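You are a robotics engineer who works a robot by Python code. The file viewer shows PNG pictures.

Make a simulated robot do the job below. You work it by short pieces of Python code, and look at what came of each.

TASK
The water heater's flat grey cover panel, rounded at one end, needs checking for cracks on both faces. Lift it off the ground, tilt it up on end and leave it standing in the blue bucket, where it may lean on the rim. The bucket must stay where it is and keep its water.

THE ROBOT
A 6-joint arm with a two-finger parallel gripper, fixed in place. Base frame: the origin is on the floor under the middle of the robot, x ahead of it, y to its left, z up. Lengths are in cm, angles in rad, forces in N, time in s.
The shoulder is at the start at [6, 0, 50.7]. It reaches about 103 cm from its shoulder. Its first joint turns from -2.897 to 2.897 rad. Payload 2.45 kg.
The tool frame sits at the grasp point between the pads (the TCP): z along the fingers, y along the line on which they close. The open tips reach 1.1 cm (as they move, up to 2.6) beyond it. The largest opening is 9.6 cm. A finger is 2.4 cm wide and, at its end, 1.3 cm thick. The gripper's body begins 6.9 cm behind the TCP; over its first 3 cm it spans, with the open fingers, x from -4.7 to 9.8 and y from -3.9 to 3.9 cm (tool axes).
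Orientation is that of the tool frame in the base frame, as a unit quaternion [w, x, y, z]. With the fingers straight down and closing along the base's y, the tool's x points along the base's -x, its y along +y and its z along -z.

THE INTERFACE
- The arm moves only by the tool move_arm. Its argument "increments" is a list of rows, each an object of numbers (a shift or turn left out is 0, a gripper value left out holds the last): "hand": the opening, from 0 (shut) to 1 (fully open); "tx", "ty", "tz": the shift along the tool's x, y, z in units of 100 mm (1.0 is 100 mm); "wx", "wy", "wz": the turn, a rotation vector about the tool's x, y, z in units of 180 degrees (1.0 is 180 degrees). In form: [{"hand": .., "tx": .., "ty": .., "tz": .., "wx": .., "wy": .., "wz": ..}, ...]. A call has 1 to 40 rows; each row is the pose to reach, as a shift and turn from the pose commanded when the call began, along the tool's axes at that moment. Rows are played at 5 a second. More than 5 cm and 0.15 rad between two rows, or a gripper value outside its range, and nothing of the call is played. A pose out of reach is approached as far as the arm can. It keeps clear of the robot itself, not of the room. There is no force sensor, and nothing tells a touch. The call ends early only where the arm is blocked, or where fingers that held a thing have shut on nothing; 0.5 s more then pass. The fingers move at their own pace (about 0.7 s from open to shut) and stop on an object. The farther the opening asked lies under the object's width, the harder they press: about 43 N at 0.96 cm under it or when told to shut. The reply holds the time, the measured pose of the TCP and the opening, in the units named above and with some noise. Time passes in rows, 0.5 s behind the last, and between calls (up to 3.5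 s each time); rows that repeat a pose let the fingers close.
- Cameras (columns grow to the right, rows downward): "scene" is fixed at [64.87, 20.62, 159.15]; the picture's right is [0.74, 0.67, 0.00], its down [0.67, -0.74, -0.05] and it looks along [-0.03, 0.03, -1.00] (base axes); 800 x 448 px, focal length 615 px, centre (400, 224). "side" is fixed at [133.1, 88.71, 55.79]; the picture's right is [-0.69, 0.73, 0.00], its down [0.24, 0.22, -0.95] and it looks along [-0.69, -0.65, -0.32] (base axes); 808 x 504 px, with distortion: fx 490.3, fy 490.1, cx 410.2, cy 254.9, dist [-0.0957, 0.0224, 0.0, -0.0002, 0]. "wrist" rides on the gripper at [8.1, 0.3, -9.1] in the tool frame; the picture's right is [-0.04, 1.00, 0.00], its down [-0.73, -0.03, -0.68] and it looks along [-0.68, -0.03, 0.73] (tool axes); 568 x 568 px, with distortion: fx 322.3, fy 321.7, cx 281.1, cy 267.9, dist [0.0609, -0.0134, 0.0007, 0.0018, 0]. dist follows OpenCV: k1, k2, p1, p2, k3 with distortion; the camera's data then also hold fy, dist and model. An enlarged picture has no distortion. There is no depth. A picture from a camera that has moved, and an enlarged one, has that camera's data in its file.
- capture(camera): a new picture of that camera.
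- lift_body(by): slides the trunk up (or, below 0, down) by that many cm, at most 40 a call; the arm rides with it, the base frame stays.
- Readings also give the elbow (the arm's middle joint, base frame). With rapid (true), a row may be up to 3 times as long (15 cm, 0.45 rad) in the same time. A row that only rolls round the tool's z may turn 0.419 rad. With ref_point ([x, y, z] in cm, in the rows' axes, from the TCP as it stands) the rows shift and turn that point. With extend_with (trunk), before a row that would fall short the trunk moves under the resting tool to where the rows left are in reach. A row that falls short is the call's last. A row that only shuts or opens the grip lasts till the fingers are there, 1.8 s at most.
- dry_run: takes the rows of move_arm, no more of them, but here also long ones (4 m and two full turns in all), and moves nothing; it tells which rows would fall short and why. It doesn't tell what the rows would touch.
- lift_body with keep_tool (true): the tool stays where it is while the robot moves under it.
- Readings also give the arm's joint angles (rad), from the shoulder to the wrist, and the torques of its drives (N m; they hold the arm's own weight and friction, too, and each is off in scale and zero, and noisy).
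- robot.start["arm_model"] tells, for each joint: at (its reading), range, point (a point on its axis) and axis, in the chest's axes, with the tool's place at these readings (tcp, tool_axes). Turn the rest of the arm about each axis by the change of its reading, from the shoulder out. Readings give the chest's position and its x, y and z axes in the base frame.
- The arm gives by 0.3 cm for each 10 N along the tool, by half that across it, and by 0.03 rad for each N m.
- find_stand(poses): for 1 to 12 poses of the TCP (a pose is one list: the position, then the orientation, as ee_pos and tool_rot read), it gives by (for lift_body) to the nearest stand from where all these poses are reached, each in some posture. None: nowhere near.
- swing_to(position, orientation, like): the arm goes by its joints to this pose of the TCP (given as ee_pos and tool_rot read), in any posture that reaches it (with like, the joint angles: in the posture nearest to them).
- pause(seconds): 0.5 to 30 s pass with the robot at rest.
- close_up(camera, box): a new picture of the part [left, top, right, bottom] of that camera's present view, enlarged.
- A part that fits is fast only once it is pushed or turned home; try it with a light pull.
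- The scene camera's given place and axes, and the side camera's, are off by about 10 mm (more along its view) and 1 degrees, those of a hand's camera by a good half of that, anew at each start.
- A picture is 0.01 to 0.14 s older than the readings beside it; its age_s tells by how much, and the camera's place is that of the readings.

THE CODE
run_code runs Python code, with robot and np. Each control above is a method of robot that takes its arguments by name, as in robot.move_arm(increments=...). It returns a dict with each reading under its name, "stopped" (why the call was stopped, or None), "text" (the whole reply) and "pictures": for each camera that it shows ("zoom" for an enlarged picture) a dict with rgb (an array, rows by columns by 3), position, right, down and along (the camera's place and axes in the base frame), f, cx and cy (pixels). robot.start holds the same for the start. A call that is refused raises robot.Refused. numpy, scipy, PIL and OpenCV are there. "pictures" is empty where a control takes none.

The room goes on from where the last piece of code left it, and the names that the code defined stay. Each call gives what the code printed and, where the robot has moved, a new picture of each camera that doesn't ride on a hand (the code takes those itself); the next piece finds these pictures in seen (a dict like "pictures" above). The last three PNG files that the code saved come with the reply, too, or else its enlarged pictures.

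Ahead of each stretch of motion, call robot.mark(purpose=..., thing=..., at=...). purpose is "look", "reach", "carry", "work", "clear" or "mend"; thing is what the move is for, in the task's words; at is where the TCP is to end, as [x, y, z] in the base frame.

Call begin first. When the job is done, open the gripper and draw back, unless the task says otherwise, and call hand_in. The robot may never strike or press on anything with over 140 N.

Request:
begin()

```text
The code runs in /workdir/runs/start0.
time_s: 0.0
ee_pos: [55.95, 21.92, 57.06]
tool_rot: [0.0, 0.0, 1.0, -0.001]
finger_gap: 9.59
joint angles: [-0.414, 0.328, 0.0, 1.597, 0.0, 1.216, 0.414]
joint torques: [-0.94, -21.25, -1.7, -9.86, -0.3, -0.26, 0.18]
elbow: [21.57, 6.9, 88.88]
trunk travel left (down, up): [-4.2, 10.8]
chest position: [0.03, -0.02, 50.71]
chest axes: [[1.0, 0.0, -0.0001], [0.0, 1.0, -0.0002], [0.0001, 0.0002, 1.0]]
at 0 s; pictures: scene, side
```

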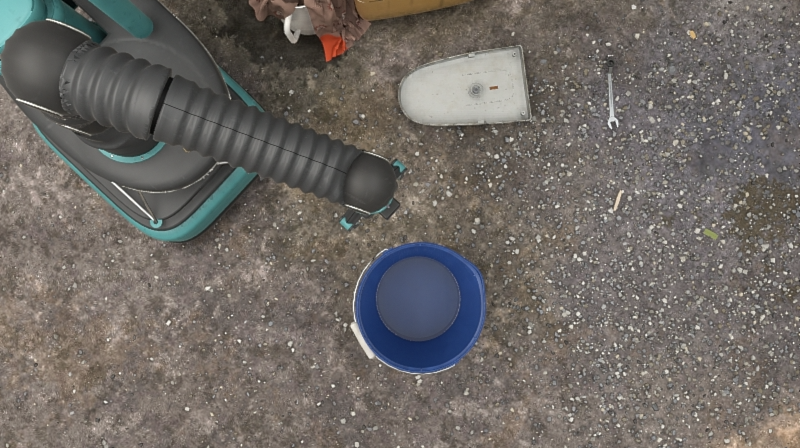

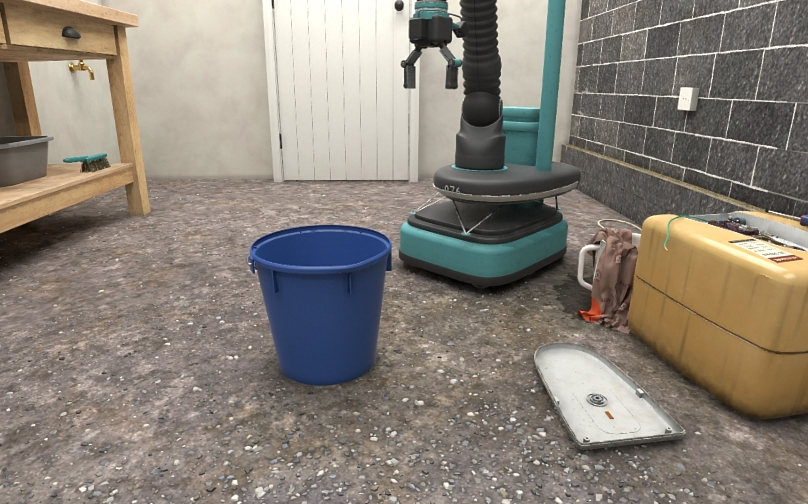

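```python
print(robot.start.keys())
print(robot.start['arm_model'])
from PIL import Image
def sv(p,name):
    Image.fromarray(p['rgb']).save(name)
a=robot.close_up(camera='scene',box=[385,25,555,145]); z1=a['pictures']['zoom']
b=robot.close_up(camera='side',box=[515,330,705,460]); z2=b['pictures']['zoom']
c=robot.capture(camera='wrist'); w0=c['pictures']['wrist']
for n,p in (('z1',z1),('z2',z2),('w0',w0)):
    sv(p,n+'.png'); print({k:v for k,v in p.items() if k!='rgb'},p['rgb'].shape)
print({k:v for k,v in robot.start['pictures']['scene'].items() if k!='rgb'})
print({k:v for k,v in robot.start['pictures']['side'].items() if k!='rgb'})
```

```text
dict_keys(['stopped', 'text', 'time_s', 'ee_pos', 'tool_rot', 'finger_gap', 'joint angles', 'joint torques', 'elbow', 'trunk travel left (down, up)', 'chest position', 'chest axes', 'pictures', 'arm_model'])
{'at': [-0.41364, 0.32777, 0.0, 1.59733, 0.0, 1.21649, 0.41364], 'range': [[-2.86234, 2.86234], [-1.46608, 2.05949], [0.0, 0.0], [0.03491, 2.56563], [-2.86234, 2.86234], [-2.00713, 2.00713], [-3.00197, 3.00197]], 'point': [[6.0, -0.01, -17.49], [6.0, -0.01, 0.01], [9.67, 1.6, 11.82], [21.73, 6.89, 38.11], [33.55, 12.08, 37.6], [55.98, 21.92, 28.55], [55.98, 21.93, 21.55]], 'axis': [[0.0001, 0.0002, -1.0], [-0.4019, 0.9157, 0.0001], [0.0, 0.0, 0.0], [-0.4019, 0.9157, 0.0001], [0.8588, 0.377, -0.3468], [-0.4019, 0.9157, 0.0001], [0.0001, 0.0002, -1.0]], 'slides': [False, False, False, False, False, False, False], 'tcp': [55.98, 21.93, 6.39], 'tool_axes': [[-1.0, 0.0, -0.0001], [0.0, 1.0, 0.0002], [0.0001, 0.0002, -1.0]]}
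{'position': array([ 64.87,  20.62, 159.15]), 'right': array([0.7397, 0.6729, 0.    ]), 'down': array([ 0.6722, -0.739 , -0.0452]), 'along': array([-0.0304,  0.0334, -0.999 ]), 'f': 2297.6, 'cx': 138.7, 'cy': 742.9, 'age_s': 0.04} (448, 800, 3)
{'position': array([133.1 ,  88.71,  55.79]), 'right': array([-0.6864,  0.7272,  0.    ]), 'down': array([ 0.2363,  0.223 , -0.9458]), 'along': array([-0.6877, -0.6492, -0.3249]), 'f': 1772.8, 'cx': -347.5, 'cy': -273.6, 'age_s': 0.03} (507, 808, 3)
{'position': array([48.04, 22.33, 66.1 ]), 'right': array([ 0.0393,  0.9992, -0.0011]), 'down': array([ 0.7336, -0.0281,  0.6791]), 'along': array([ 0.6785, -0.0275, -0.7341]), 'f': 322.3, 'cx': 281.1, 'cy': 267.9, 'fy': 321.7, 'dist': array([ 0.0609, -0.0134,  0.0007,  0.0018,  0.    ]), 'model': 'radial', 'age_s': 0.043} (568, 568, 3)
{'position': array([ 64.87,  20.62, 159.15]), 'right': array([0.7397, 0.6729, 0.    ]), 'down': array([ 0.6722, -0.739 , -0.0452]), 'along': array([-0.0304,  0.0334, -0.999 ]), 'f': 615.4, 'cx': 400.0, 'cy': 224.0, 'age_s': 0.04}
{'position': array([133.1 ,  88.71,  55.79]), 'right': array([-0.6864,  0.7272,  0.    ]), 'down': array([ 0.2363,  0.223 , -0.9458]), 'along': array([-0.6877, -0.6492, -0.3249]), 'f': 490.3, 'cx': 410.2, 'cy': 254.9, 'fy': 490.1, 'dist': array([-0.0957,  0.0224,  0.    , -0.0002,  0.    ]), 'model': 'radial', 'age_s': 0.03}
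at 0 s; pictures: z1.png, z2.png, w0.png
```

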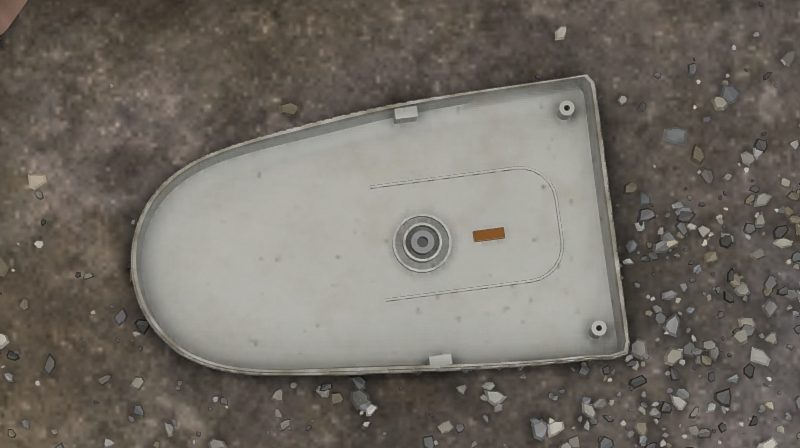

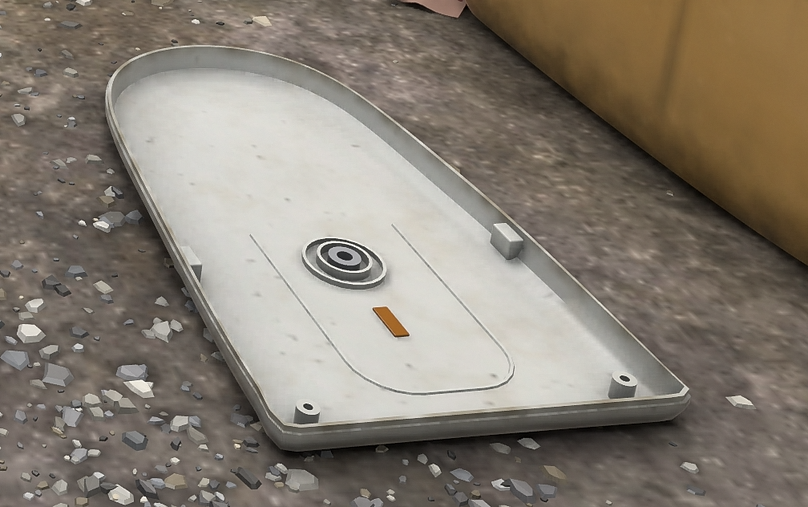

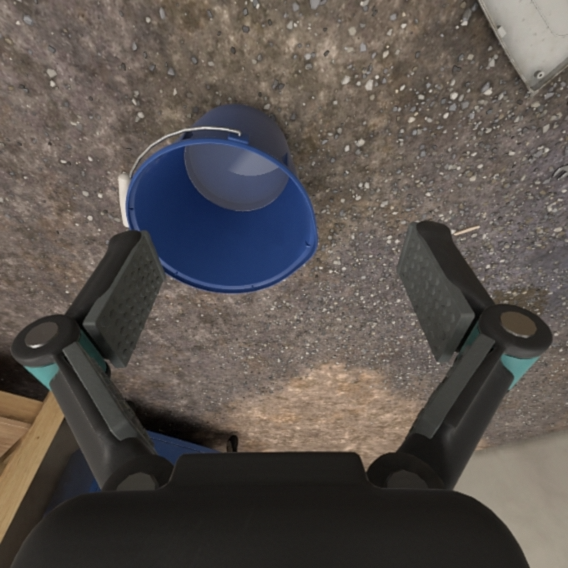

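```python
import cv2
from scipy.spatial.transform import Rotation as Rot
np.set_printoptions(precision=3,suppress=True)
def ray(p,u,v):
    fx=p['f'];fy=p.get('fy',fx)
    if p.get('dist') is not None:
        K=np.array([[fx,0,p['cx']],[0,fy,p['cy']],[0,0,1.]])
        x,y=cv2.undistortPoints(np.array([[[u,v]]],float),K,np.array(p['dist'],float))[0,0]
    else:
        x=(u-p['cx'])/fx;y=(v-p['cy'])/fy
    d=np.array(p['along'])+x*np.array(p['right'])+y*np.array(p['down'])
    return np.array(p['position'],float),d/np.linalg.norm(d)
def onz(p,u,v,z):
    o,d=ray(p,u,v);return o+d*(z-o[2])/d[2]
def tri(*obs):
    A=np.zeros((3,3));b=np.zeros(3);R=[ray(*o) for o in obs]
    for o,d in R:
        M=np.eye(3)-np.outer(d,d);A+=M;b+=M@o
    x=np.linalg.solve(A,b)
    return x,[round(float(np.linalg.norm(np.cross(x-o,d))),2) for o,d in R]
def proj(p,X):
    X=np.atleast_2d(X)-p['position']
    c=np.stack([X@p['right'],X@p['down'],X@p['along']],1)
    fx=p['f'];fy=p.get('fy',fx)
    K=np.array([[fx,0,p['cx']],[0,fy,p['cy']],[0,0,1.]])
    d=np.array(p['dist'],float) if p.get('dist') is not None else np.zeros(5)
    return cv2.projectPoints(c,np.zeros(3),np.zeros(3),K,d)[0][:,0]
print('boss A',tri((z1,599,328),(z2,307,406)))
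print('boss B',tri((z1,567,107),(z2,624,379)))
print('centre',tri((z1,422,241),(z2,344,256)))
print('corner A',tri((z1,627,352),(z2,276,429)))
print('corner B',tri((z1,590,77),(z2,689,392)))
print('orange',tri((z1,489,235),(z2,391,322)))
print('clip B',tri((z1,406,112),(z2,507,232)))
print('boss A w',tri((z1,599,328),(z2,307,406),(w0,540,74)))
z3=robot.close_up(camera='scene',box=[335,230,505,385])['pictures']['zoom']
z4=robot.close_up(camera='side',box=[230,210,410,395])['pictures']['zoom']
z5=robot.close_up(camera='side',box=[560,385,700,460])['pictures']['zoom']
for n,p in (('z3',z3),('z4',z4),('z5',z5)): sv(p,n+'.png')
```

```text
boss A (array([65.163, 66.875,  2.018]), [1.74, 1.74])
boss B (array([53.137, 76.674,  1.866]), [1.91, 1.91])
centre (array([52.079, 63.223,  1.305]), [1.89, 1.89])
corner A (array([67.777, 66.741,  2.326]), [1.86, 1.86])
corner B (array([52.894, 79.148,  2.396]), [1.86, 1.86])
orange (array([55.145, 66.838,  0.887]), [1.82, 1.82])
clip B (array([45.229, 68.861,  2.   ]), [1.96, 1.96])
boss A w (array([64.759, 66.583,  1.232]), [2.07, 1.52, 0.71])
at 0 s; pictures: z3.png, z4.png, z5.png
```

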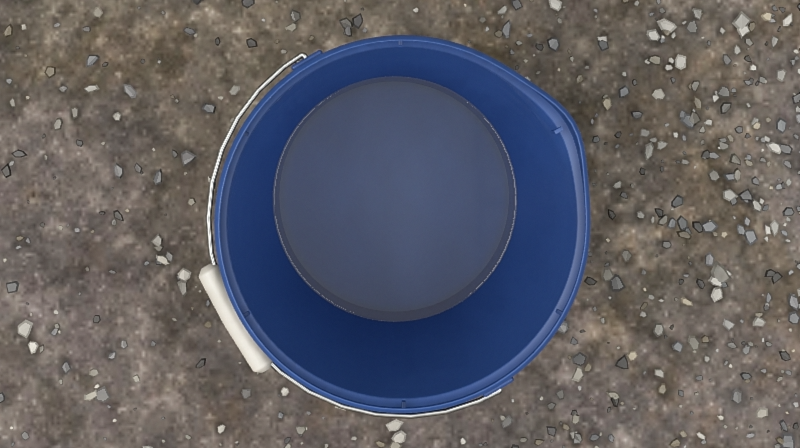

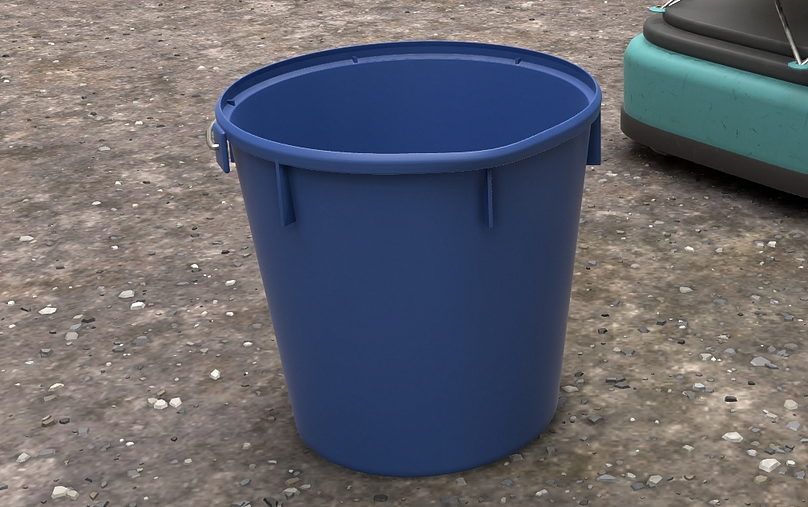

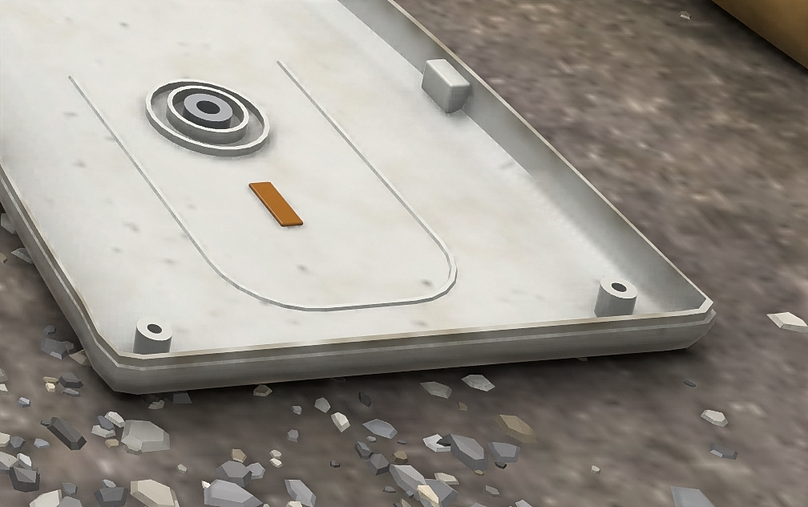

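```python
def cu(cam,box): return robot.close_up(camera=cam,box=[int(b) for b in box])['pictures']['zoom']
g_side=cu('side',[365,5,500,95]); sv(g_side,'g_side.png')
g_scene=cu('scene',[300,150,450,235]); sv(g_scene,'g_scene.png')
g_w=cu('wrist',[60,90,510,540]); sv(g_w,'g_w.png')
print({k:v for k,v in g_w.items() if k!='rgb'})
tcp=np.array(robot.start['ee_pos'])
for s in (-1,1):
    pts=np.array([tcp+[dx,s*4.8,-1.1] for dx in (-1.2,1.2)])
    print(s,proj(g_side,pts),proj(g_scene,pts),proj(g_w,pts))
```

```text
{'position': array([48.04, 22.33, 66.1 ]), 'right': array([ 0.039,  0.999, -0.001]), 'down': array([ 0.734, -0.028,  0.679]), 'along': array([ 0.678, -0.028, -0.734]), 'f': 417.5, 'cx': 280.2, 'cy': 227.2, 'age_s': 0.043}
-1 [[326.319 465.783]
 [283.595 465.707]] [[222.721 404.071]
 [278.299 454.786]] [[110.619 164.704]
 [133.536 225.484]]
1 [[522.464 465.464]
 [480.362 465.377]] [[425.937 181.899]
 [481.487 232.301]] [[444.072 153.831]
 [427.228 217.111]]
at 0 s; pictures: g_side.png, g_scene.png, g_w.png
```

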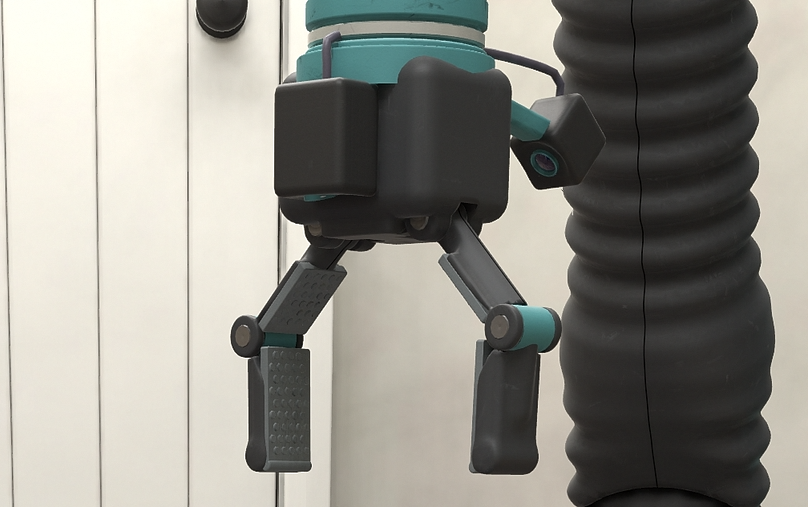

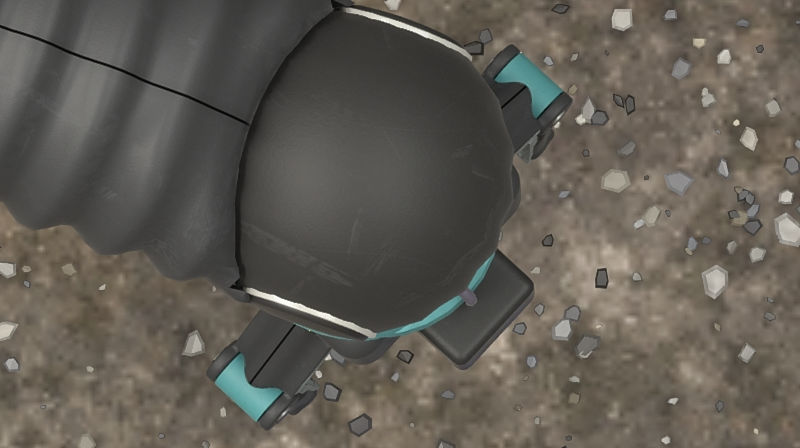

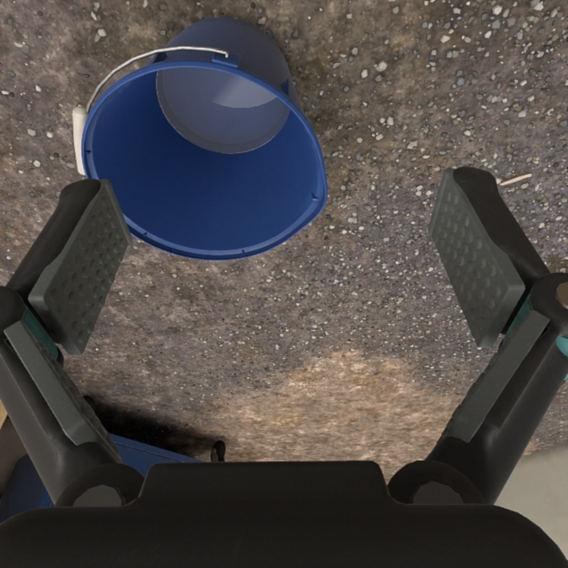

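```python
def tiles(cam,W,H,nx,ny,x0=0,y0=0):
    out=[]
    for i in range(nx):
        for j in range(ny):
            out.append(cu(cam,[x0+i*(W-x0)/nx,y0+j*(H-y0)/ny,x0+(i+1)*(W-x0)/nx,y0+(j+1)*(H-y0)/ny]))
    return out
T_scene=tiles('scene',800,448,3,3)
T_side=tiles('side',808,504,4,3,x0=120,y0=220)
T_w0=tiles('wrist',568,378,3,2)
X0,X1,Y0,Y1,RES=10,130,-30,100,0.1
def ortho(T,z=0.,win=None,res=RES):
    x0,x1,y0,y1=win or (X0,X1,Y0,Y1)
    xs=np.arange(x0,x1,res);ys=np.arange(y1,y0,-res)
    G=np.stack(list(np.meshgrid(xs,ys))+[np.full((len(ys),len(xs)),z)],-1)
    img=np.zeros(G.shape,np.uint8)
    for p in T:
        X=G-p['position'];zc=X@p['along']
        u=(X@p['right'])/zc*p['f']+p['cx']-0.5;v=(X@p['down'])/zc*p['f']+p['cy']-0.5
        h,w=p['rgb'].shape[:2]
        m=(zc>0)&(u>=0)&(v>=0)&(u<=w-1)&(v<=h-1)
        r=cv2.remap(p['rgb'],u.astype(np.float32),v.astype(np.float32),cv2.INTER_LINEAR)
        img[m]=r[m]
    return img
O={'scene':ortho(T_scene),'side':ortho(T_side),'w0':ortho(T_w0)}
for k in O: Image.fromarray(O[k]).save('o_'+k+'.png')
```

```text
at 0 s; pictures: o_scene.png, o_side.png, o_w0.png
```

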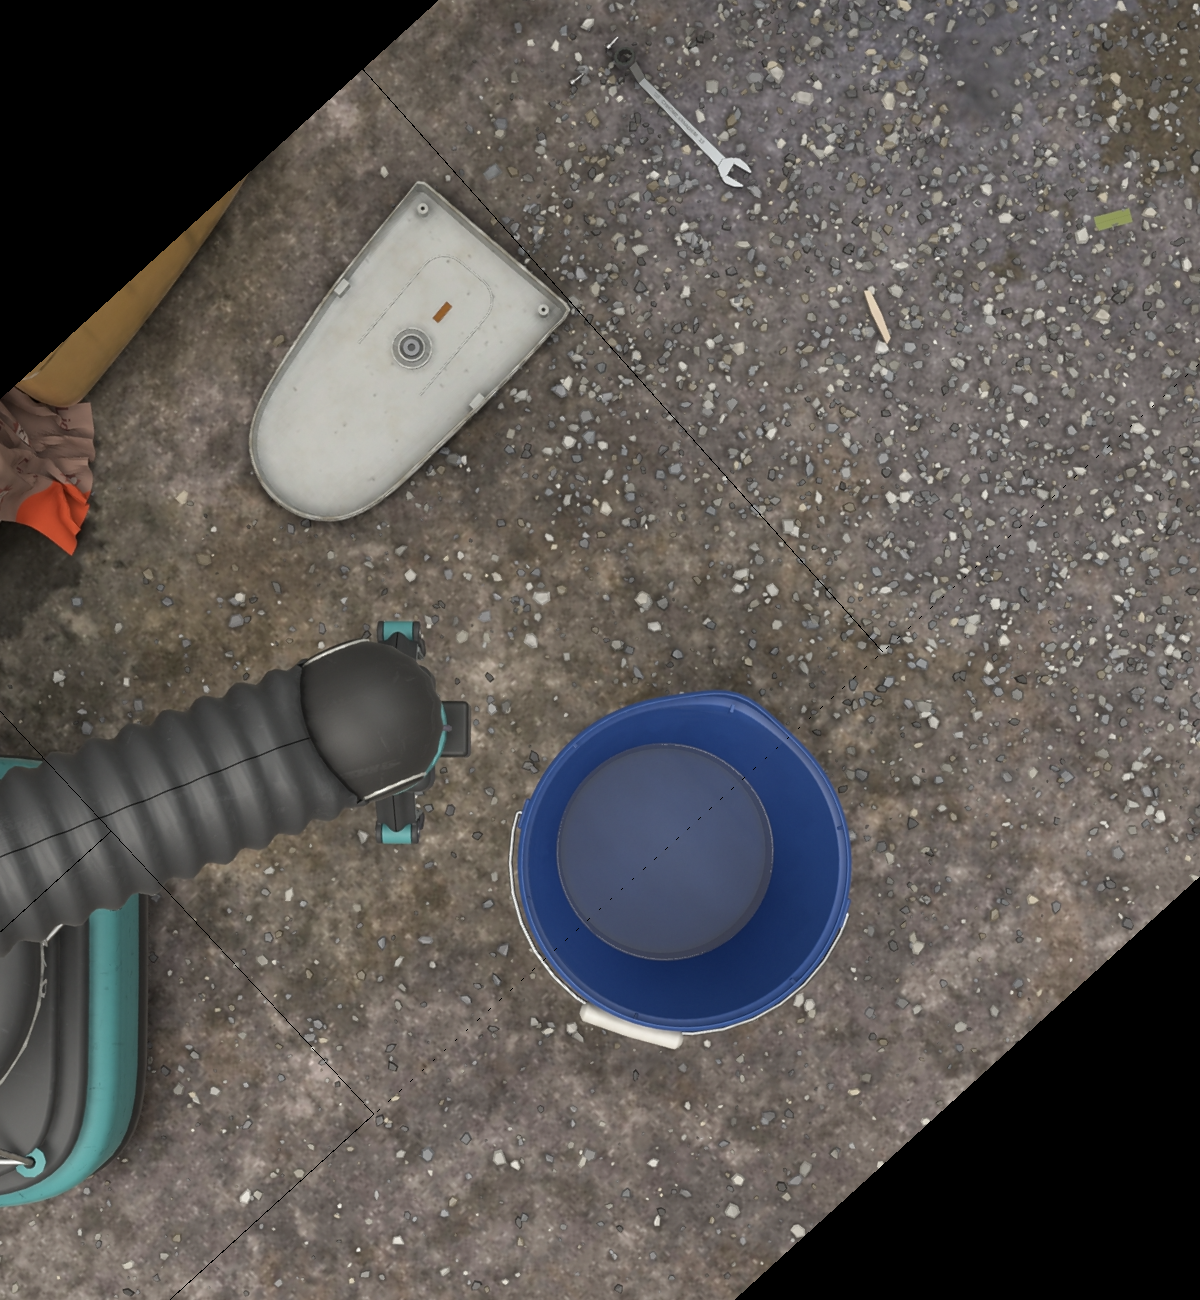

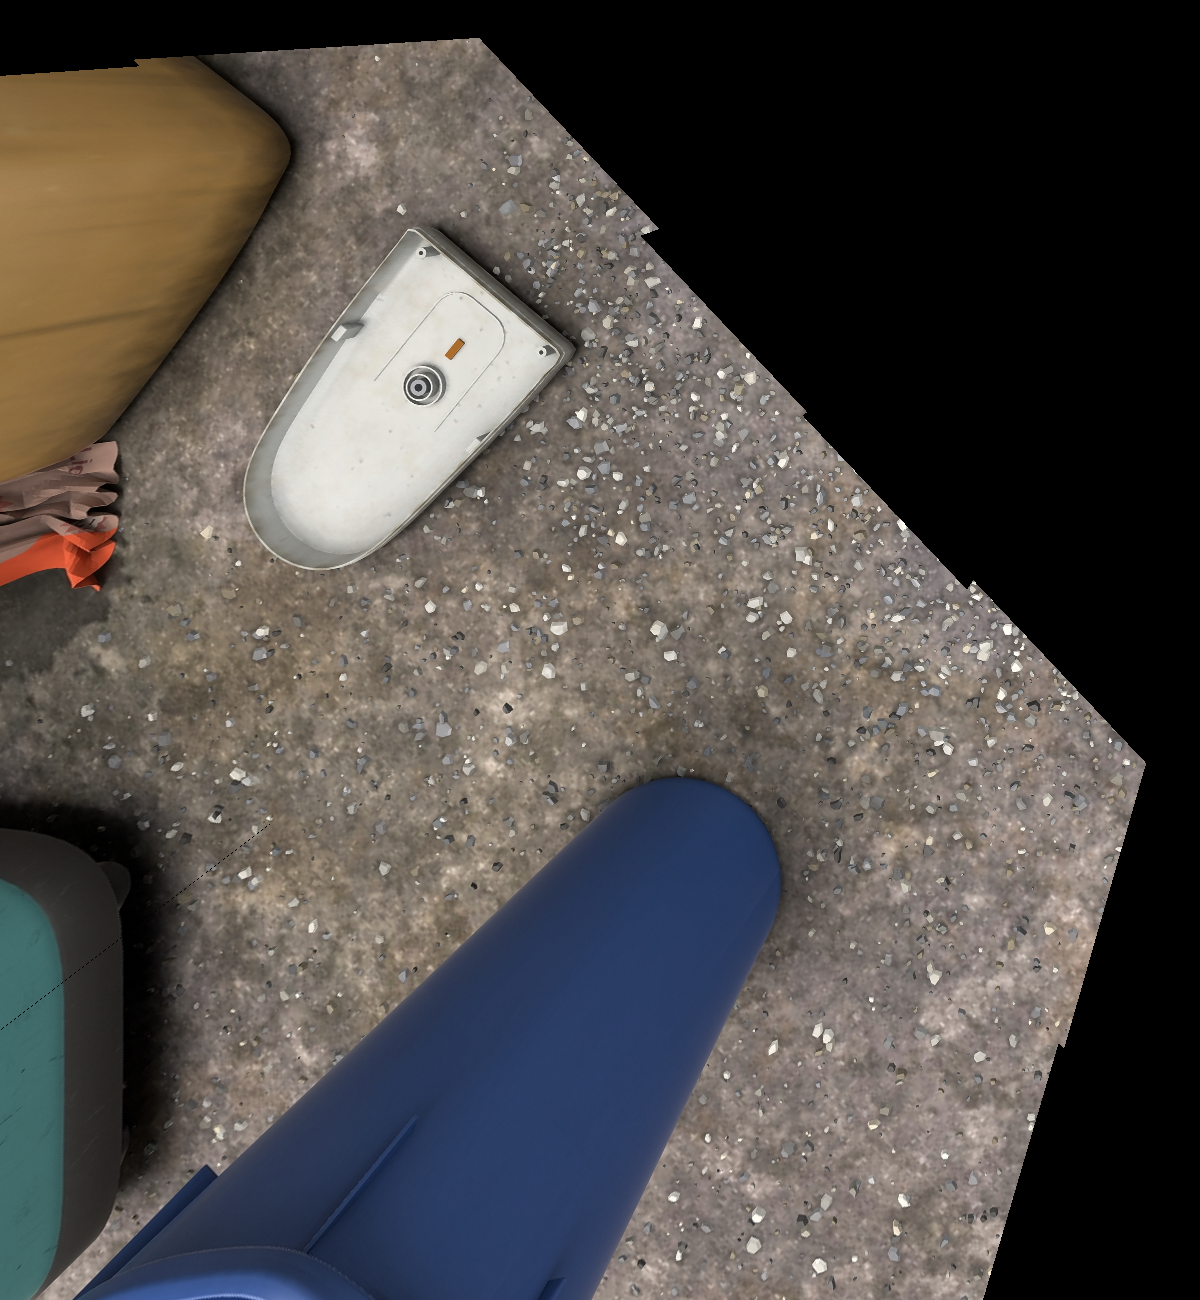

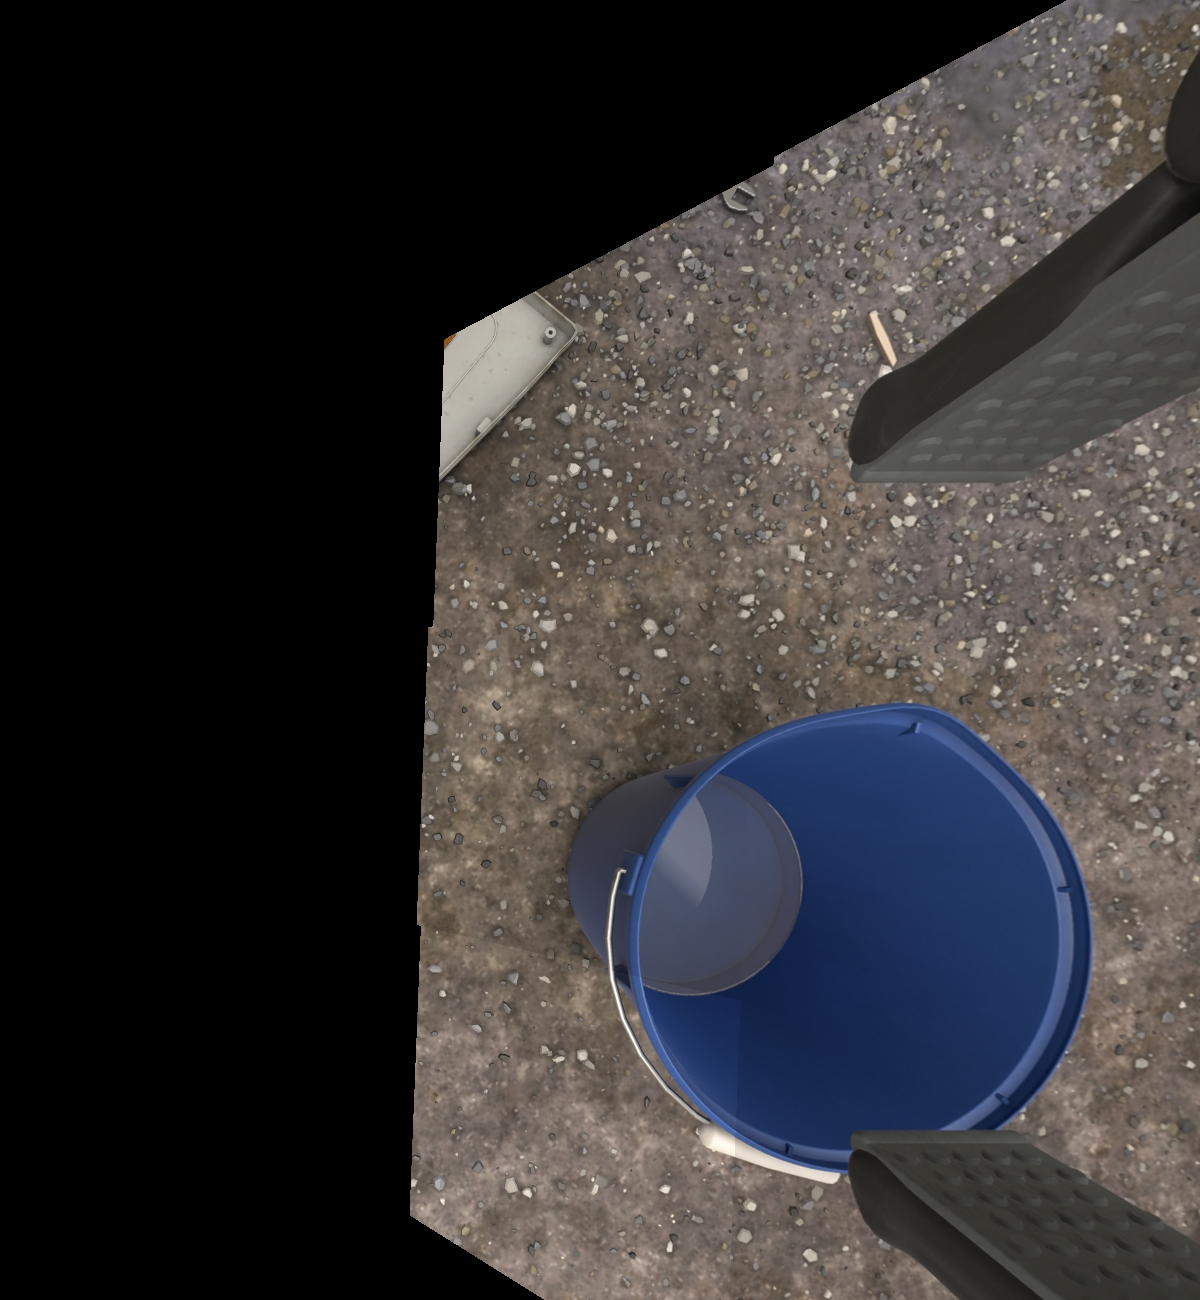

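```python
from scipy.optimize import least_squares
def prep(im):
    g=cv2.cvtColor(im,cv2.COLOR_RGB2GRAY).astype(np.float32)
    h=cv2.GaussianBlur(g,(0,0),1.5)-cv2.GaussianBlur(g,(0,0),10)
    return np.clip(h,-14,14)
def match(A,B,win=None,res=RES,hs=30,S=55,step=45,thr=0.55):
    x0,x1,y0,y1=win or (X0,X1,Y0,Y1)
    a=prep(A);b=prep(B);out=[]
    H,W=a.shape
    for v in range(hs+S,H-hs-S,step):
        for u in range(hs+S,W-hs-S,step):
            t=a[v-hs:v+hs+1,u-hs:u+hs+1]
            if (A[v-hs:v+hs+1,u-hs:u+hs+1].sum(2)==0).mean()>0.03: continue
            r=cv2.matchTemplate(b[v-hs-S:v+hs+S+1,u-hs-S:u+hs+S+1],t,cv2.TM_CCOEFF_NORMED)
            _,m,_,(i,j)=cv2.minMaxLoc(r)
            if m<thr or i in(0,2*S) or j in (0,2*S): continue
            r2=r.copy();r2[max(0,j-8):j+9,max(0,i-8):i+9]=0
            if r2.max()>0.7*m: continue
            di=0.5*(r[j,i-1]-r[j,i+1])/(r[j,i-1]-2*r[j,i]+r[j,i+1]);dj=0.5*(r[j-1,i]-r[j+1,i])/(r[j-1,i]-2*r[j,i]+r[j+1,i])
            out.append([x0+u*res,y1-v*res,x0+(u+i+di-S)*res,y1-(v+j+dj-S)*res,m])
    return np.array(out)
def camR(p):
    R=np.stack([p['right'],p['down'],p['along']],1);U,_,V=np.linalg.svd(R);return U@V
def ncoord(p,X):
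    c=(np.atleast_2d(X)-p['position'])@camR(p);return c/c[:,2:]
PAIRS=[]
def addpair(ka,pa,kb,pb,M):
    z=np.zeros((len(M),1))
    PAIRS.append((ka,pa,ncoord(pa,np.hstack([M[:,:2],z])),kb,pb,ncoord(pb,np.hstack([M[:,2:4],z]))));print(ka,kb,len(M))
addpair('scene',T_scene[0],'side',T_side[0],match(O['scene'],O['side']))
addpair('scene',T_scene[0],'wrist',T_w0[0],match(O['scene'],O['w0']))
CAL={k:np.zeros(6) for k in('scene','side','wrist')}
def fix(p,k,c=None):
    c=CAL[k] if c is None else c
    R=camR(p);R2=R@Rot.from_rotvec(c[3:]).as_matrix()
    q=dict(p);q['position']=p['position']+R@c[:3];q['right'],q['down'],q['along']=R2.T
    return q
KN=[('side',g_side,tcp+[1.2,-4.8,-1.1],(269,471),4),('side',g_side,tcp+[-1.2,-4.8,-1.1],(311,470),4),('side',g_side,tcp+[1.2,4.8,-1.1],(471,472),4),
    ('side',g_side,tcp+[0,0,3.95],(395,331),4),
    ('scene',g_scene,tcp+[0,0,3.95],(387.5,235.5),3),
    ('wrist',g_w,tcp+[-1.2,-4.8,-1.1],(107,180),6),('wrist',g_w,tcp+[1.2,-4.8,-1.1],(133,238),6),('wrist',g_w,tcp+[-1.2,4.8,-1.1],(447,169),6),('wrist',g_w,tcp+[1.2,4.8,-1.1],(428,232),6)]
SIG={'scene':[1,1,1.5,.017,.017,.017],'side':[1,1,1.5,.017,.017,.017],'wrist':[.5,.5,.7,.01,.01,.01]}
def resid(x,show=False):
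    C={k:x[6*i:6*i+6] for i,k in enumerate(CAL)};r=[C[k]/SIG[k] for k in C]
    for ka,pa,na,kb,pb,nb in PAIRS:
        P=[]
        for k,p,n in((ka,pa,na),(kb,pb,nb)):
            q=fix(p,k,C[k]);d=n@camR(q).T;P.append(q['position']+d*((0.08-q['position'][2])/d[:,2:]))
        e=(P[0]-P[1])[:,:2];r.append(e.ravel()/0.2)
        if show: print(ka,kb,'median err',np.median(np.linalg.norm(e,axis=1)),np.median(e,0))
    for k,p,X,uv,s in KN:
        e=proj(fix(p,k,C[k]),X)[0]-uv;r.append(e/s)
        if show: print(k,e)
    return np.concatenate(r)
def solve():
    s=least_squares(resid,np.concatenate(list(CAL.values())),loss='soft_l1',x_scale=np.concatenate(list(SIG.values())))
    for i,k in enumerate(CAL): CAL[k]=s.x[6*i:6*i+6]
    resid(s.x,True);print(CAL)
solve()
def report():
    a,b=fix(z1,'scene'),fix(z2,'side')
    for n,u,v in(('bossA',(599,328),(307,406)),('bossB',(567,107),(624,379)),('centre',(422,241),(344,256)),('cornerA',(627,352),(276,429)),('cornerB',(590,77),(689,392)),('orange',(489,235),(391,322)),('clipB',(406,112),(507,232))):
        print(n,tri((a,*u),(b,*v)))
report()
```

```text
scene side 241
scene wrist 197
scene side median err 0.03112351417788032 [-0.004 -0.001]
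scene wrist median err 0.019745422319746835 [-0.002  0.005]
side [ 1.91  -1.193]
side [2.83  0.324]
side [-1.679 -0.441]
side [-3.39  -7.796]
scene [-0.194  0.095]
wrist [ 2.556 -1.292]
wrist [-0.24  -0.016]
wrist [-2.081 -0.372]
wrist [-0.12  -1.581]
{'scene': array([-0.854,  1.317,  0.727, -0.008, -0.005, -0.01 ]), 'side': array([-0.189, -0.26 ,  0.716,  0.001,  0.009, -0.007]), 'wrist': array([ 0.046, -0.443,  0.067, -0.002, -0.003, -0.002])}
bossA (array([64.381, 65.343,  1.454]), [0.02, 0.02])
bossB (array([52.399, 75.181,  1.398]), [0.04, 0.04])
centre (array([51.327, 61.675,  0.844]), [0.04, 0.04])
cornerA (array([66.983, 65.207,  1.727]), [0.17, 0.17])
cornerB (array([52.17 , 77.664,  1.942]), [0.02, 0.02])
orange (array([54.386, 65.306,  0.4  ]), [0.02, 0.02])
clipB (array([44.505, 67.335,  1.589]), [0.03, 0.03])
at 0 s; pictures: none, as the robot has not moved
```

```python
z1f,z2f,z3f,z4f=fix(z1,'scene'),fix(z2,'side'),fix(z3,'scene'),fix(z4,'side')
z6=cu('side',[520,330,640,400]);z6f=fix(z6,'side')
z7=cu('scene',[380,55,480,130]);z7f=fix(z7,'scene')
z8=cu('wrist',[105,90,330,305]);z8f=fix(z8,'wrist')
win=(30,52,43,61)
ims=[np.hstack([ortho([z7f],z,win,0.04),ortho([z6f],z,win,0.04)]) for z in (1.9,0.3)]
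im=np.vstack(ims).copy()
for x in range(0,im.shape[1],50): im[::4,x]=(255,0,0)
for y in range(0,im.shape[0],50): im[y,::4]=(255,0,0)
Image.fromarray(im).save('a.png');sv(z6,'z6.png')
Image.fromarray(z8['rgb']).resize((1136,1136),Image.LANCZOS).save('z8.png')
```

```text
at 0 s; pictures: a.png, z6.png, z8.png
```

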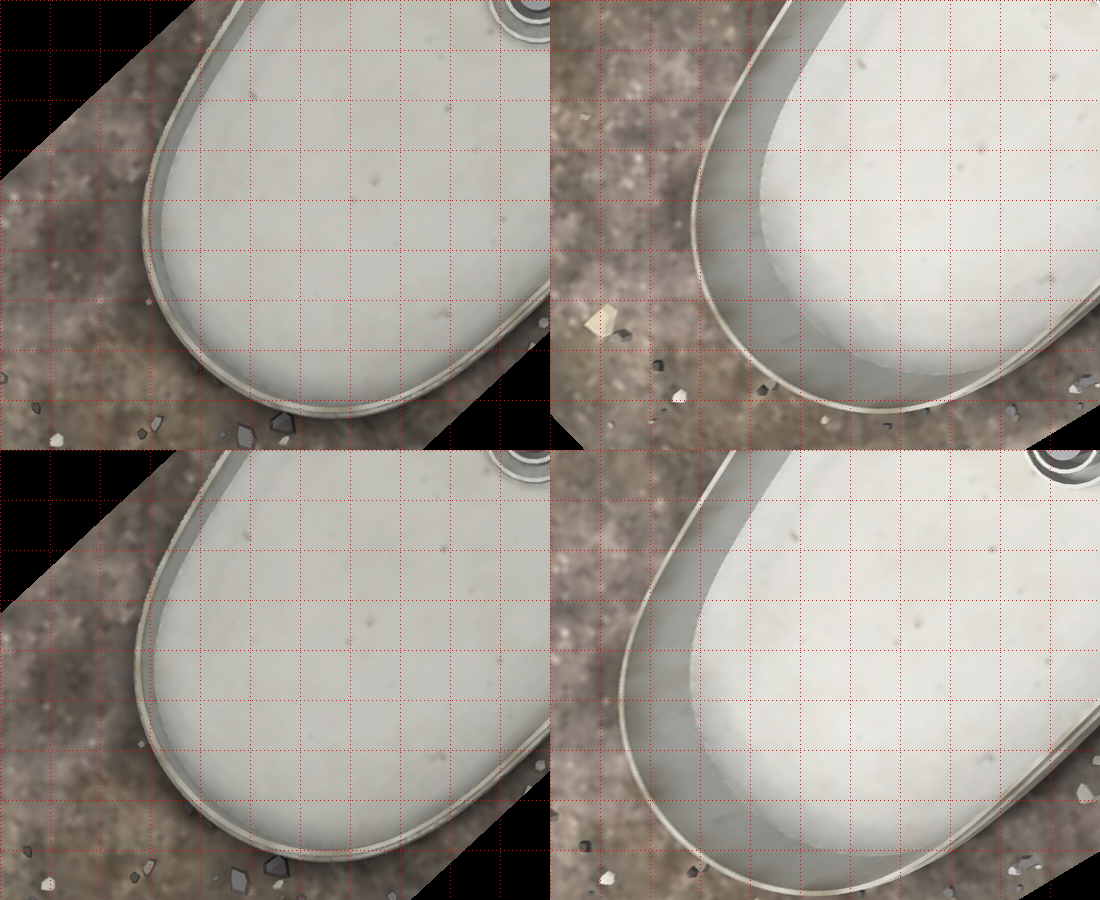

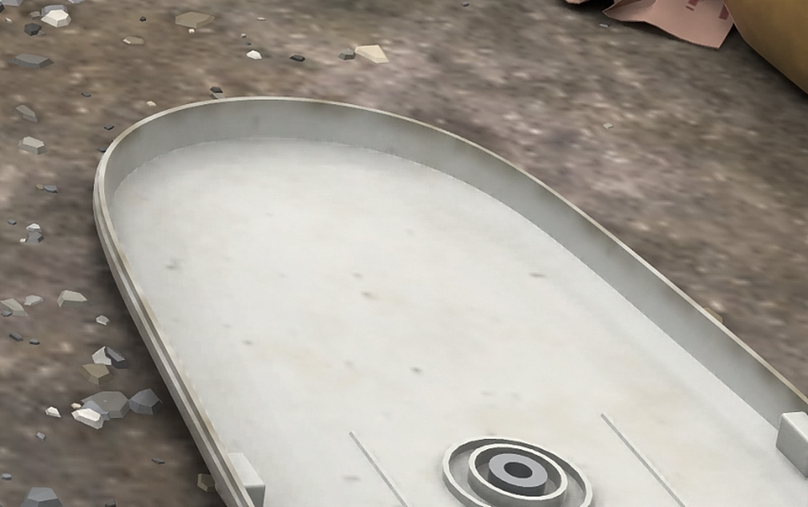

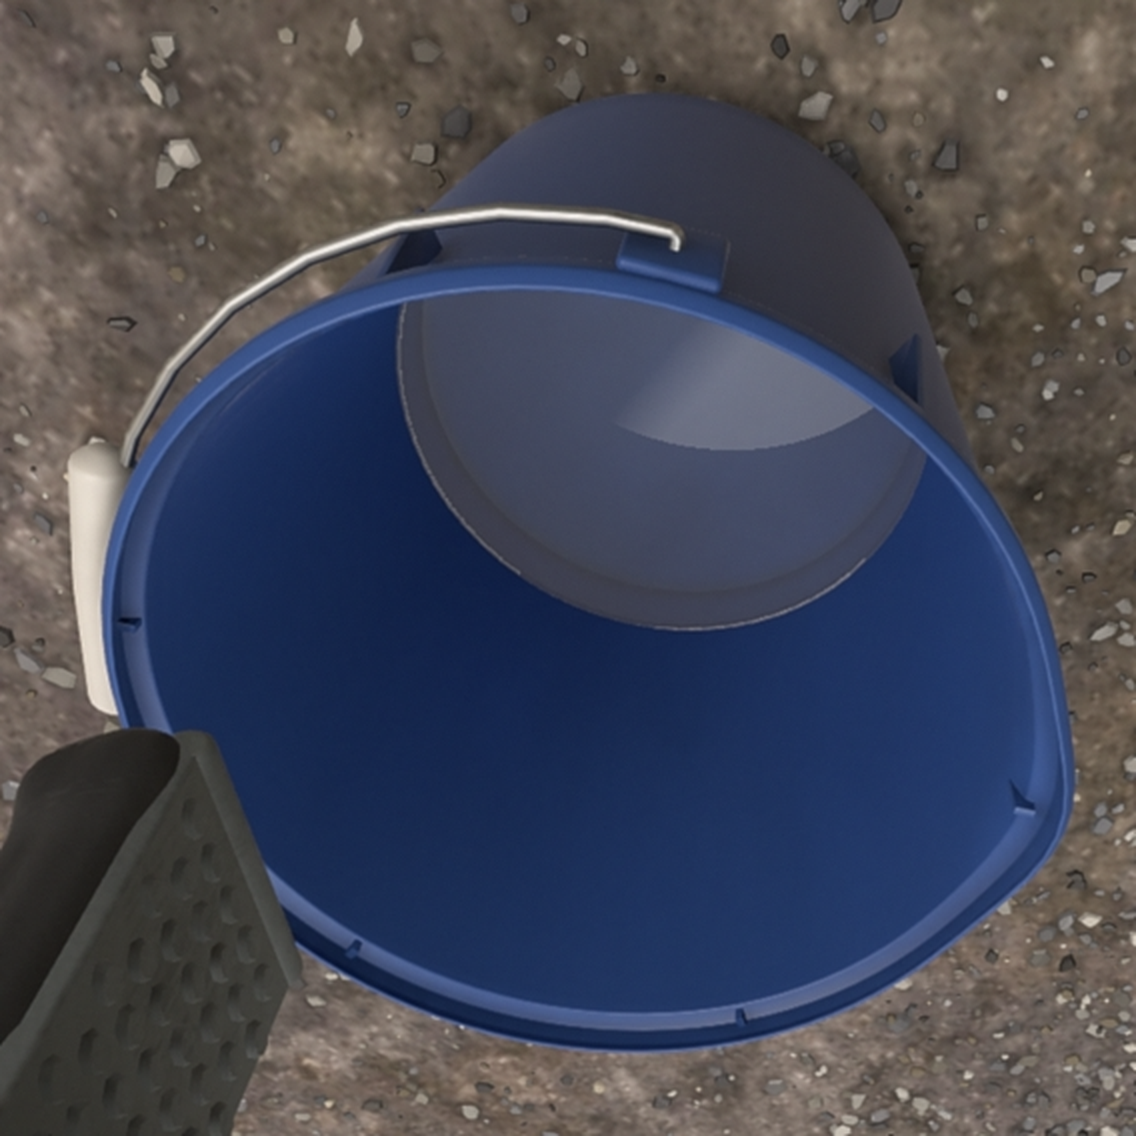

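```python
def circfit(obs,x0,zfix=None):
    def f(x):
        z=x[3] if zfix is None else zfix
        return [np.linalg.norm(onz(p,u,v,z)[:2]-x[:2])-x[2] for p,pts in obs for u,v in pts]
    s=least_squares(f,x0);return s.x,np.abs(s.fun).max()
h=lambda L:[(u/2,v/2) for u,v in L]
print('water',circfit([(z3f,[(395,76),(274,199),(395,321),(516,199),(309,113),(481,285)]),(z8f,h([(398,350),(440,490),(520,572),(690,629),(800,606),(865,560)]))],[75,12,10,4]))
print('bottom',circfit([(z3f,[(395,309),(506,199),(279,199)]),(z8f,h([(423,330),(470,480),(560,558),(690,590),(800,562),(870,498)]))],[75,12,10,1]))
print('rim outer',circfit([(z3f,[(400,36),(214,225),(404,414),(268,92),(537,359),(270,359)]),(z8f,h([(103,620),(540,263),(650,1052),(300,945),(250,335)])),(z4f,[(410,41),(215,112)])],[75,12,14,27]))
print('ledge inner',circfit([(z3f,[(400,50),(228,225),(404,398),(526,347)]),(z8f,h([(148,620),(650,1012),(360,938)])),(z4f,[(410,59)])],[75,12,14,27]))
print('base outer',circfit([(z4f,[(420,476),(330,458),(520,452),(553,420)]),(z8f,h([(650,93),(780,128),(540,120)]))],[75,12,10,0],0.3))
A=np.array([64.381,65.343]);B=np.array([52.399,75.181]);w=(B-A)/np.linalg.norm(B-A);d=np.array([w[1],-w[0]]);mid=(A+B)/2
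print('axis',np.degrees(np.arctan2(d[1],d[0])), 'via centre',np.degrees(np.arctan2(*(mid-[51.327,61.675])[::-1])))
for uv in[(629,350),(622,358),(587,74),(595,81),(612,215),(131,280),(134,280),(132,250),(140,312),(200,157),(230,372),(300,124),(330,374),(400,102),(440,370),(500,86),(535,364)]:
    P=onz(z1f,*uv,1.8)[:2];print(uv,P,'along %.2f across %.2f'%((P-mid)@d,(P-mid)@w))
```

```text
water (array([76.699, 12.302, 10.498,  4.003]), np.float64(0.05872236528034591))
bottom (array([76.565, 12.109,  9.82 ,  2.146]), np.float64(0.15201081962088026))
rim outer (array([76.594, 12.262, 13.903, 26.353]), np.float64(0.23666099528698048))
ledge inner (array([76.725, 12.169, 12.929, 25.107]), np.float64(0.08763376182299609))
base outer (array([76.621, 12.53 , 10.231,  0.   ]), np.float64(0.19845207245644225))
axis 50.61178230248655 via centre 50.561937130254556
(629, 350) [66.906 65.535] along 1.75 across -9.58
(622, 358) [66.927 64.802] along 1.20 across -10.06
(587, 74) [51.873 77.71 ] along 1.62 across 9.76
(595, 81) [52.607 77.724] along 2.10 across 9.20
(612, 215) [59.749 71.642] along 1.93 across -0.17
(131, 280) [38.56  45.883] along -31.43 across -0.14
(134, 280) [38.711 46.023] along -31.22 across -0.17
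(132, 250) [37.195 47.453] along -31.08 across 1.91
(140, 312) [40.521 44.679] along -31.11 across -2.42
(200, 157) [36.237 55.367] along -25.57 across 7.67
(230, 372) [47.871 45.833] along -25.56 across -7.37
(300, 124) [39.73  61.729] along -18.44 across 9.01
(330, 374) [52.995 50.391] along -18.78 across -8.44
(400, 102) [43.744 67.531] along -11.40 across 9.59
(440, 370) [58.339 55.718] along -11.27 across -9.19
(500, 86) [48.043 73.027] along -4.43 across 9.75
(535, 364) [62.834 60.446] along -4.77 across -9.66
at 0 s; pictures: none, as the robot has not moved
```

```python
AM=robot.start['arm_model'];CH=np.array(robot.start['chest position'])
def fk(q,ch=None):
    R=np.eye(3);t=np.zeros(3)
    for i in range(7):
        a=np.array(AM['axis'][i]);
        if not a.any(): continue
        Ri=Rot.from_rotvec(a/np.linalg.norm(a)*(q[i]-AM['at'][i])).as_matrix();p=np.array(AM['point'][i])
        t=t+R@(p-Ri@p);R=R@Ri
    return R@np.array(AM['tcp'])+t+(CH if ch is None else ch),R@np.array(AM['tool_axes']).T
def ik(P,R,q0):
    idx=[0,1,3,4,5,6]
    def f(x):
        q=np.zeros(7);q[idx]=x;p,r=fk(q);return np.r_[(p-P)/30,Rot.from_matrix(r@R.T).as_rotvec()]
    s=least_squares(f,np.array(q0)[idx]);q=np.zeros(7);q[idx]=s.x;return q,np.linalg.norm(s.fun)
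def q2R(q): return Rot.from_quat([q[1],q[2],q[3],q[0]]).as_matrix()
def R2q(R): x,y,z,w_=Rot.from_matrix(R).as_quat();return [w_,x,y,z]
def ori(az,tilt):
    a=np.radians(az);y=np.array([np.cos(a),np.sin(a),0]);z=np.array([0,0,-1.])
    return np.stack([np.cross(y,z),y,z],1)@Rot.from_rotvec([np.radians(tilt),0,0]).as_matrix()
CMD=[np.array([55.98,21.92,57.08]),q2R(robot.start['tool_rot'])]
def rows(poses,base=None):
    P0,R0=base or CMD;out=[]
    for ps in poses:
        t=R0.T@(ps[0]-P0)/10;wv=Rot.from_matrix(R0.T@ps[1]).as_rotvec()/np.pi
        r=dict(zip(['tx','ty','tz','wx','wy','wz'],map(float,np.r_[t,wv])))
        if len(ps)>2 and ps[2] is not None: r['hand']=float(ps[2])
        out.append(r)
    return out
def steps(poses,base=None):
    L=[base or CMD]+list(poses)
    return max(np.linalg.norm(a[0]-b[0]) for a,b in zip(L,L[1:])),max(Rot.from_matrix(a[1].T@b[1]).magnitude() for a,b in zip(L,L[1:]))
def go(poses):
    global last
    last=robot.move_arm(increments=rows(poses));CMD[0],CMD[1]=poses[-1][0].copy(),poses[-1][1].copy()
    print(last['text']);print('cmd',CMD[0],'rot err',Rot.from_matrix(CMD[1].T@q2R(last['tool_rot'])).as_rotvec());return last
def ss(t,a=0,b=1): t=np.clip((t-a)/(b-a),0,1);return t*t*(3-2*t)
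def bez(C,n=400):
    from math import comb
    t=np.linspace(0,1,n)[:,None];m=len(C)-1
    P=sum(comb(m,i)*t**i*(1-t)**(m-i)*np.array(c,float) for i,c in enumerate(C))
    s=np.r_[0,np.cumsum(np.linalg.norm(np.diff(P,axis=0),axis=1))];L=s[-1]
    return lambda u: np.array([np.interp(u*L,s,P[:,k]) for k in range(3)])
AZ=50.6;G=np.r_[mid-31.3*d-0.05*w,3.05];print(G)
HOV=G+[0,0,6]
f=bez([CMD[0],[44,38.5,42],HOV+[0,0,16],HOV]);N=20
appr=[(f(ss(i/N)),ori(90+(AZ-90)*ss(i/N,0,0.85),0),1-(1-0.33)*ss(i/N,0.1,0.8)) for i in range(1,N+1)]
print(steps(appr));print(robot.dry_run(increments=rows(appr))['text'])
BC=np.array([76.7,12.28])
for azf in (125,135,145):
    Rf=ori(azf,90);top=np.r_[BC,64]-2.1*Rf[:,2]
    f=bez([G,G+[0,0,35],[55,33,70],top]);q=np.array(AM['at']);print('azf',azf)
    for u in np.linspace(0,1,9):
        P=f(u);R=ori(AZ+(azf-AZ)*ss(u,0.2,1),90*ss(u,0.02,0.85));q,e=ik(P,R,q);print(P,'end',P+R@[0,33.3,3],q,round(e,4))
    q,e=ik(top-[0,0,30.3],Rf,q);print('down',q,e)
    Rl=ori(azf,70);q,e=ik(np.r_[BC,0.8]-Rl@[0,33.3,2.1],Rl,q);print('lean',q,e)
```

```text
[38.567 46.04   3.05 ]
(np.float64(4.3809840100144015), 0.06060587442473769)
every row is in reach
azf 125
[38.567 46.04   3.05 ] end [59.703 71.772  0.05 ] [-0.956  1.24   0.     1.585 -0.     0.317  1.644] 0.0
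[39.118 45.599 14.155] end [60.072 71.11   8.864] [-0.942  1.02   0.     1.67   0.008  0.52   1.622] 0.0
[40.768 44.265 25.077] end [60.086 68.496 12.524] [-0.905  0.904  0.     1.546  0.002  0.987  1.576] 0.0
[43.542 41.991 35.607] end [56.369 63.962 13.912] [-0.879  0.916  0.     1.279 -0.094  1.557  1.438] 0.0
[47.515 38.686 45.455] end [51.995 54.458 16.317] [-0.88   0.971  0.     1.044 -0.377  2.024  1.155] 0.0
[52.8   34.208 54.145] end [52.656 40.648 21.337] [-0.876  0.926  0.     1.07  -0.851  2.145  0.776] 0.0
[59.479 28.426 60.861] end [59.754 27.569 27.438] [-0.815  0.793  0.     1.276 -1.255  1.976  0.58 ] 0.0
[67.323 21.463 64.417] end [68.829 18.868 31.117] [-0.681  0.686  0.     1.416 -1.492  1.705  0.536] 0.0
[75.495 14.    64.   ] end [77.216 11.543 30.7  ] [-0.516  0.706  0.     1.391 -1.619  1.489  0.527] 0.0
down [-0.516  1.18   0.     1.352 -1.649  1.516  0.963] 1.132808643447036e-15
lean [-0.326  1.099  0.     1.304 -1.532  1.125  0.772] 2.7648434862708935e-11
azf 135
[38.567 46.04   3.05 ] end [59.703 71.772  0.05 ] [-0.956  1.24   0.     1.585 -0.     0.317  1.644] 0.0
[39.117 45.599 14.149] end [60.071 71.11   8.859] [-0.942  1.021  0.     1.67   0.008  0.52   1.622] 0.0
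[40.763 44.264 25.066] end [60.034 68.533 12.514] [-0.905  0.904  0.     1.546  0.002  0.986  1.575] 0.0
[43.527 41.987 35.593] end [55.881 64.226 13.898] [-0.883  0.915  0.     1.282 -0.104  1.554  1.425] 0.0
[47.481 38.671 45.439] end [51.084 54.666 16.3  ] [-0.893  0.958  0.     1.071 -0.41   1.996  1.122] 0.0
[52.734 34.171 54.13 ] end [51.976 40.568 21.322] [-0.897  0.884  0.     1.152 -0.891  2.068  0.762] 0.0
[59.363 28.35  60.852] end [59.749 27.536 27.429] [-0.834  0.725  0.     1.404 -1.302  1.864  0.611] 0.0
[67.135 21.32  64.415] end [69.042 19.003 31.115] [-0.685  0.6    0.     1.571 -1.573  1.568  0.6  ] 0.0
[75.215 13.765 64.   ] end [77.336 11.644 30.7  ] [-0.503  0.613  0.     1.561 -1.734  1.339  0.621] 0.0
down [-0.503  1.115  0.     1.525 -1.82   1.437  1.086] 8.558552914858874e-09
lean [-0.315  1.063  0.     1.388 -1.702  1.006  0.834] 9.597181427575421e-11
azf 145
[38.567 46.04   3.05 ] end [59.703 71.772  0.05 ] [-0.956  1.24   0.     1.585 -0.     0.317  1.644] 0.0
[39.117 45.599 14.151] end [60.071 71.109  8.86 ] [-0.942  1.021  0.     1.67   0.008  0.52   1.622] 0.0
[40.761 44.261 25.07 ] end [59.984 68.567 12.517] [-0.905  0.904  0.     1.546  0.001  0.986  1.574] 0.0
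[43.52  41.975 35.598] end [55.395 64.474 13.903] [-0.887  0.913  0.     1.285 -0.114  1.55   1.411] 0.0
[47.462 38.642 45.444] end [50.177 54.812 16.306] [-0.906  0.943  0.     1.1   -0.442  1.968  1.091] 0.0
[52.692 34.112 54.136] end [51.328 40.408 21.327] [-0.916  0.843  0.     1.233 -0.931  1.991  0.751] 0.0
[59.281 28.24  60.856] end [59.772 27.486 27.433] [-0.849  0.66   0.     1.526 -1.36   1.754  0.643] 0.0
[66.989 21.135 64.416] end [69.246 19.16  31.116] [-0.679  0.52   0.     1.711 -1.678  1.435  0.668] 0.0
[74.98  13.485 64.   ] end [77.437 11.764 30.7  ] [-0.476  0.531  0.     1.706 -1.885  1.197  0.726] 0.0
down [-0.476  1.065  0.     1.671 -2.02   1.386  1.207] 1.139238394604983e-08
lean [-0.298  1.033  0.     1.46  -1.901  0.9    0.917] 3.03949052268806e-10
at 0 s; pictures: scene, side
```

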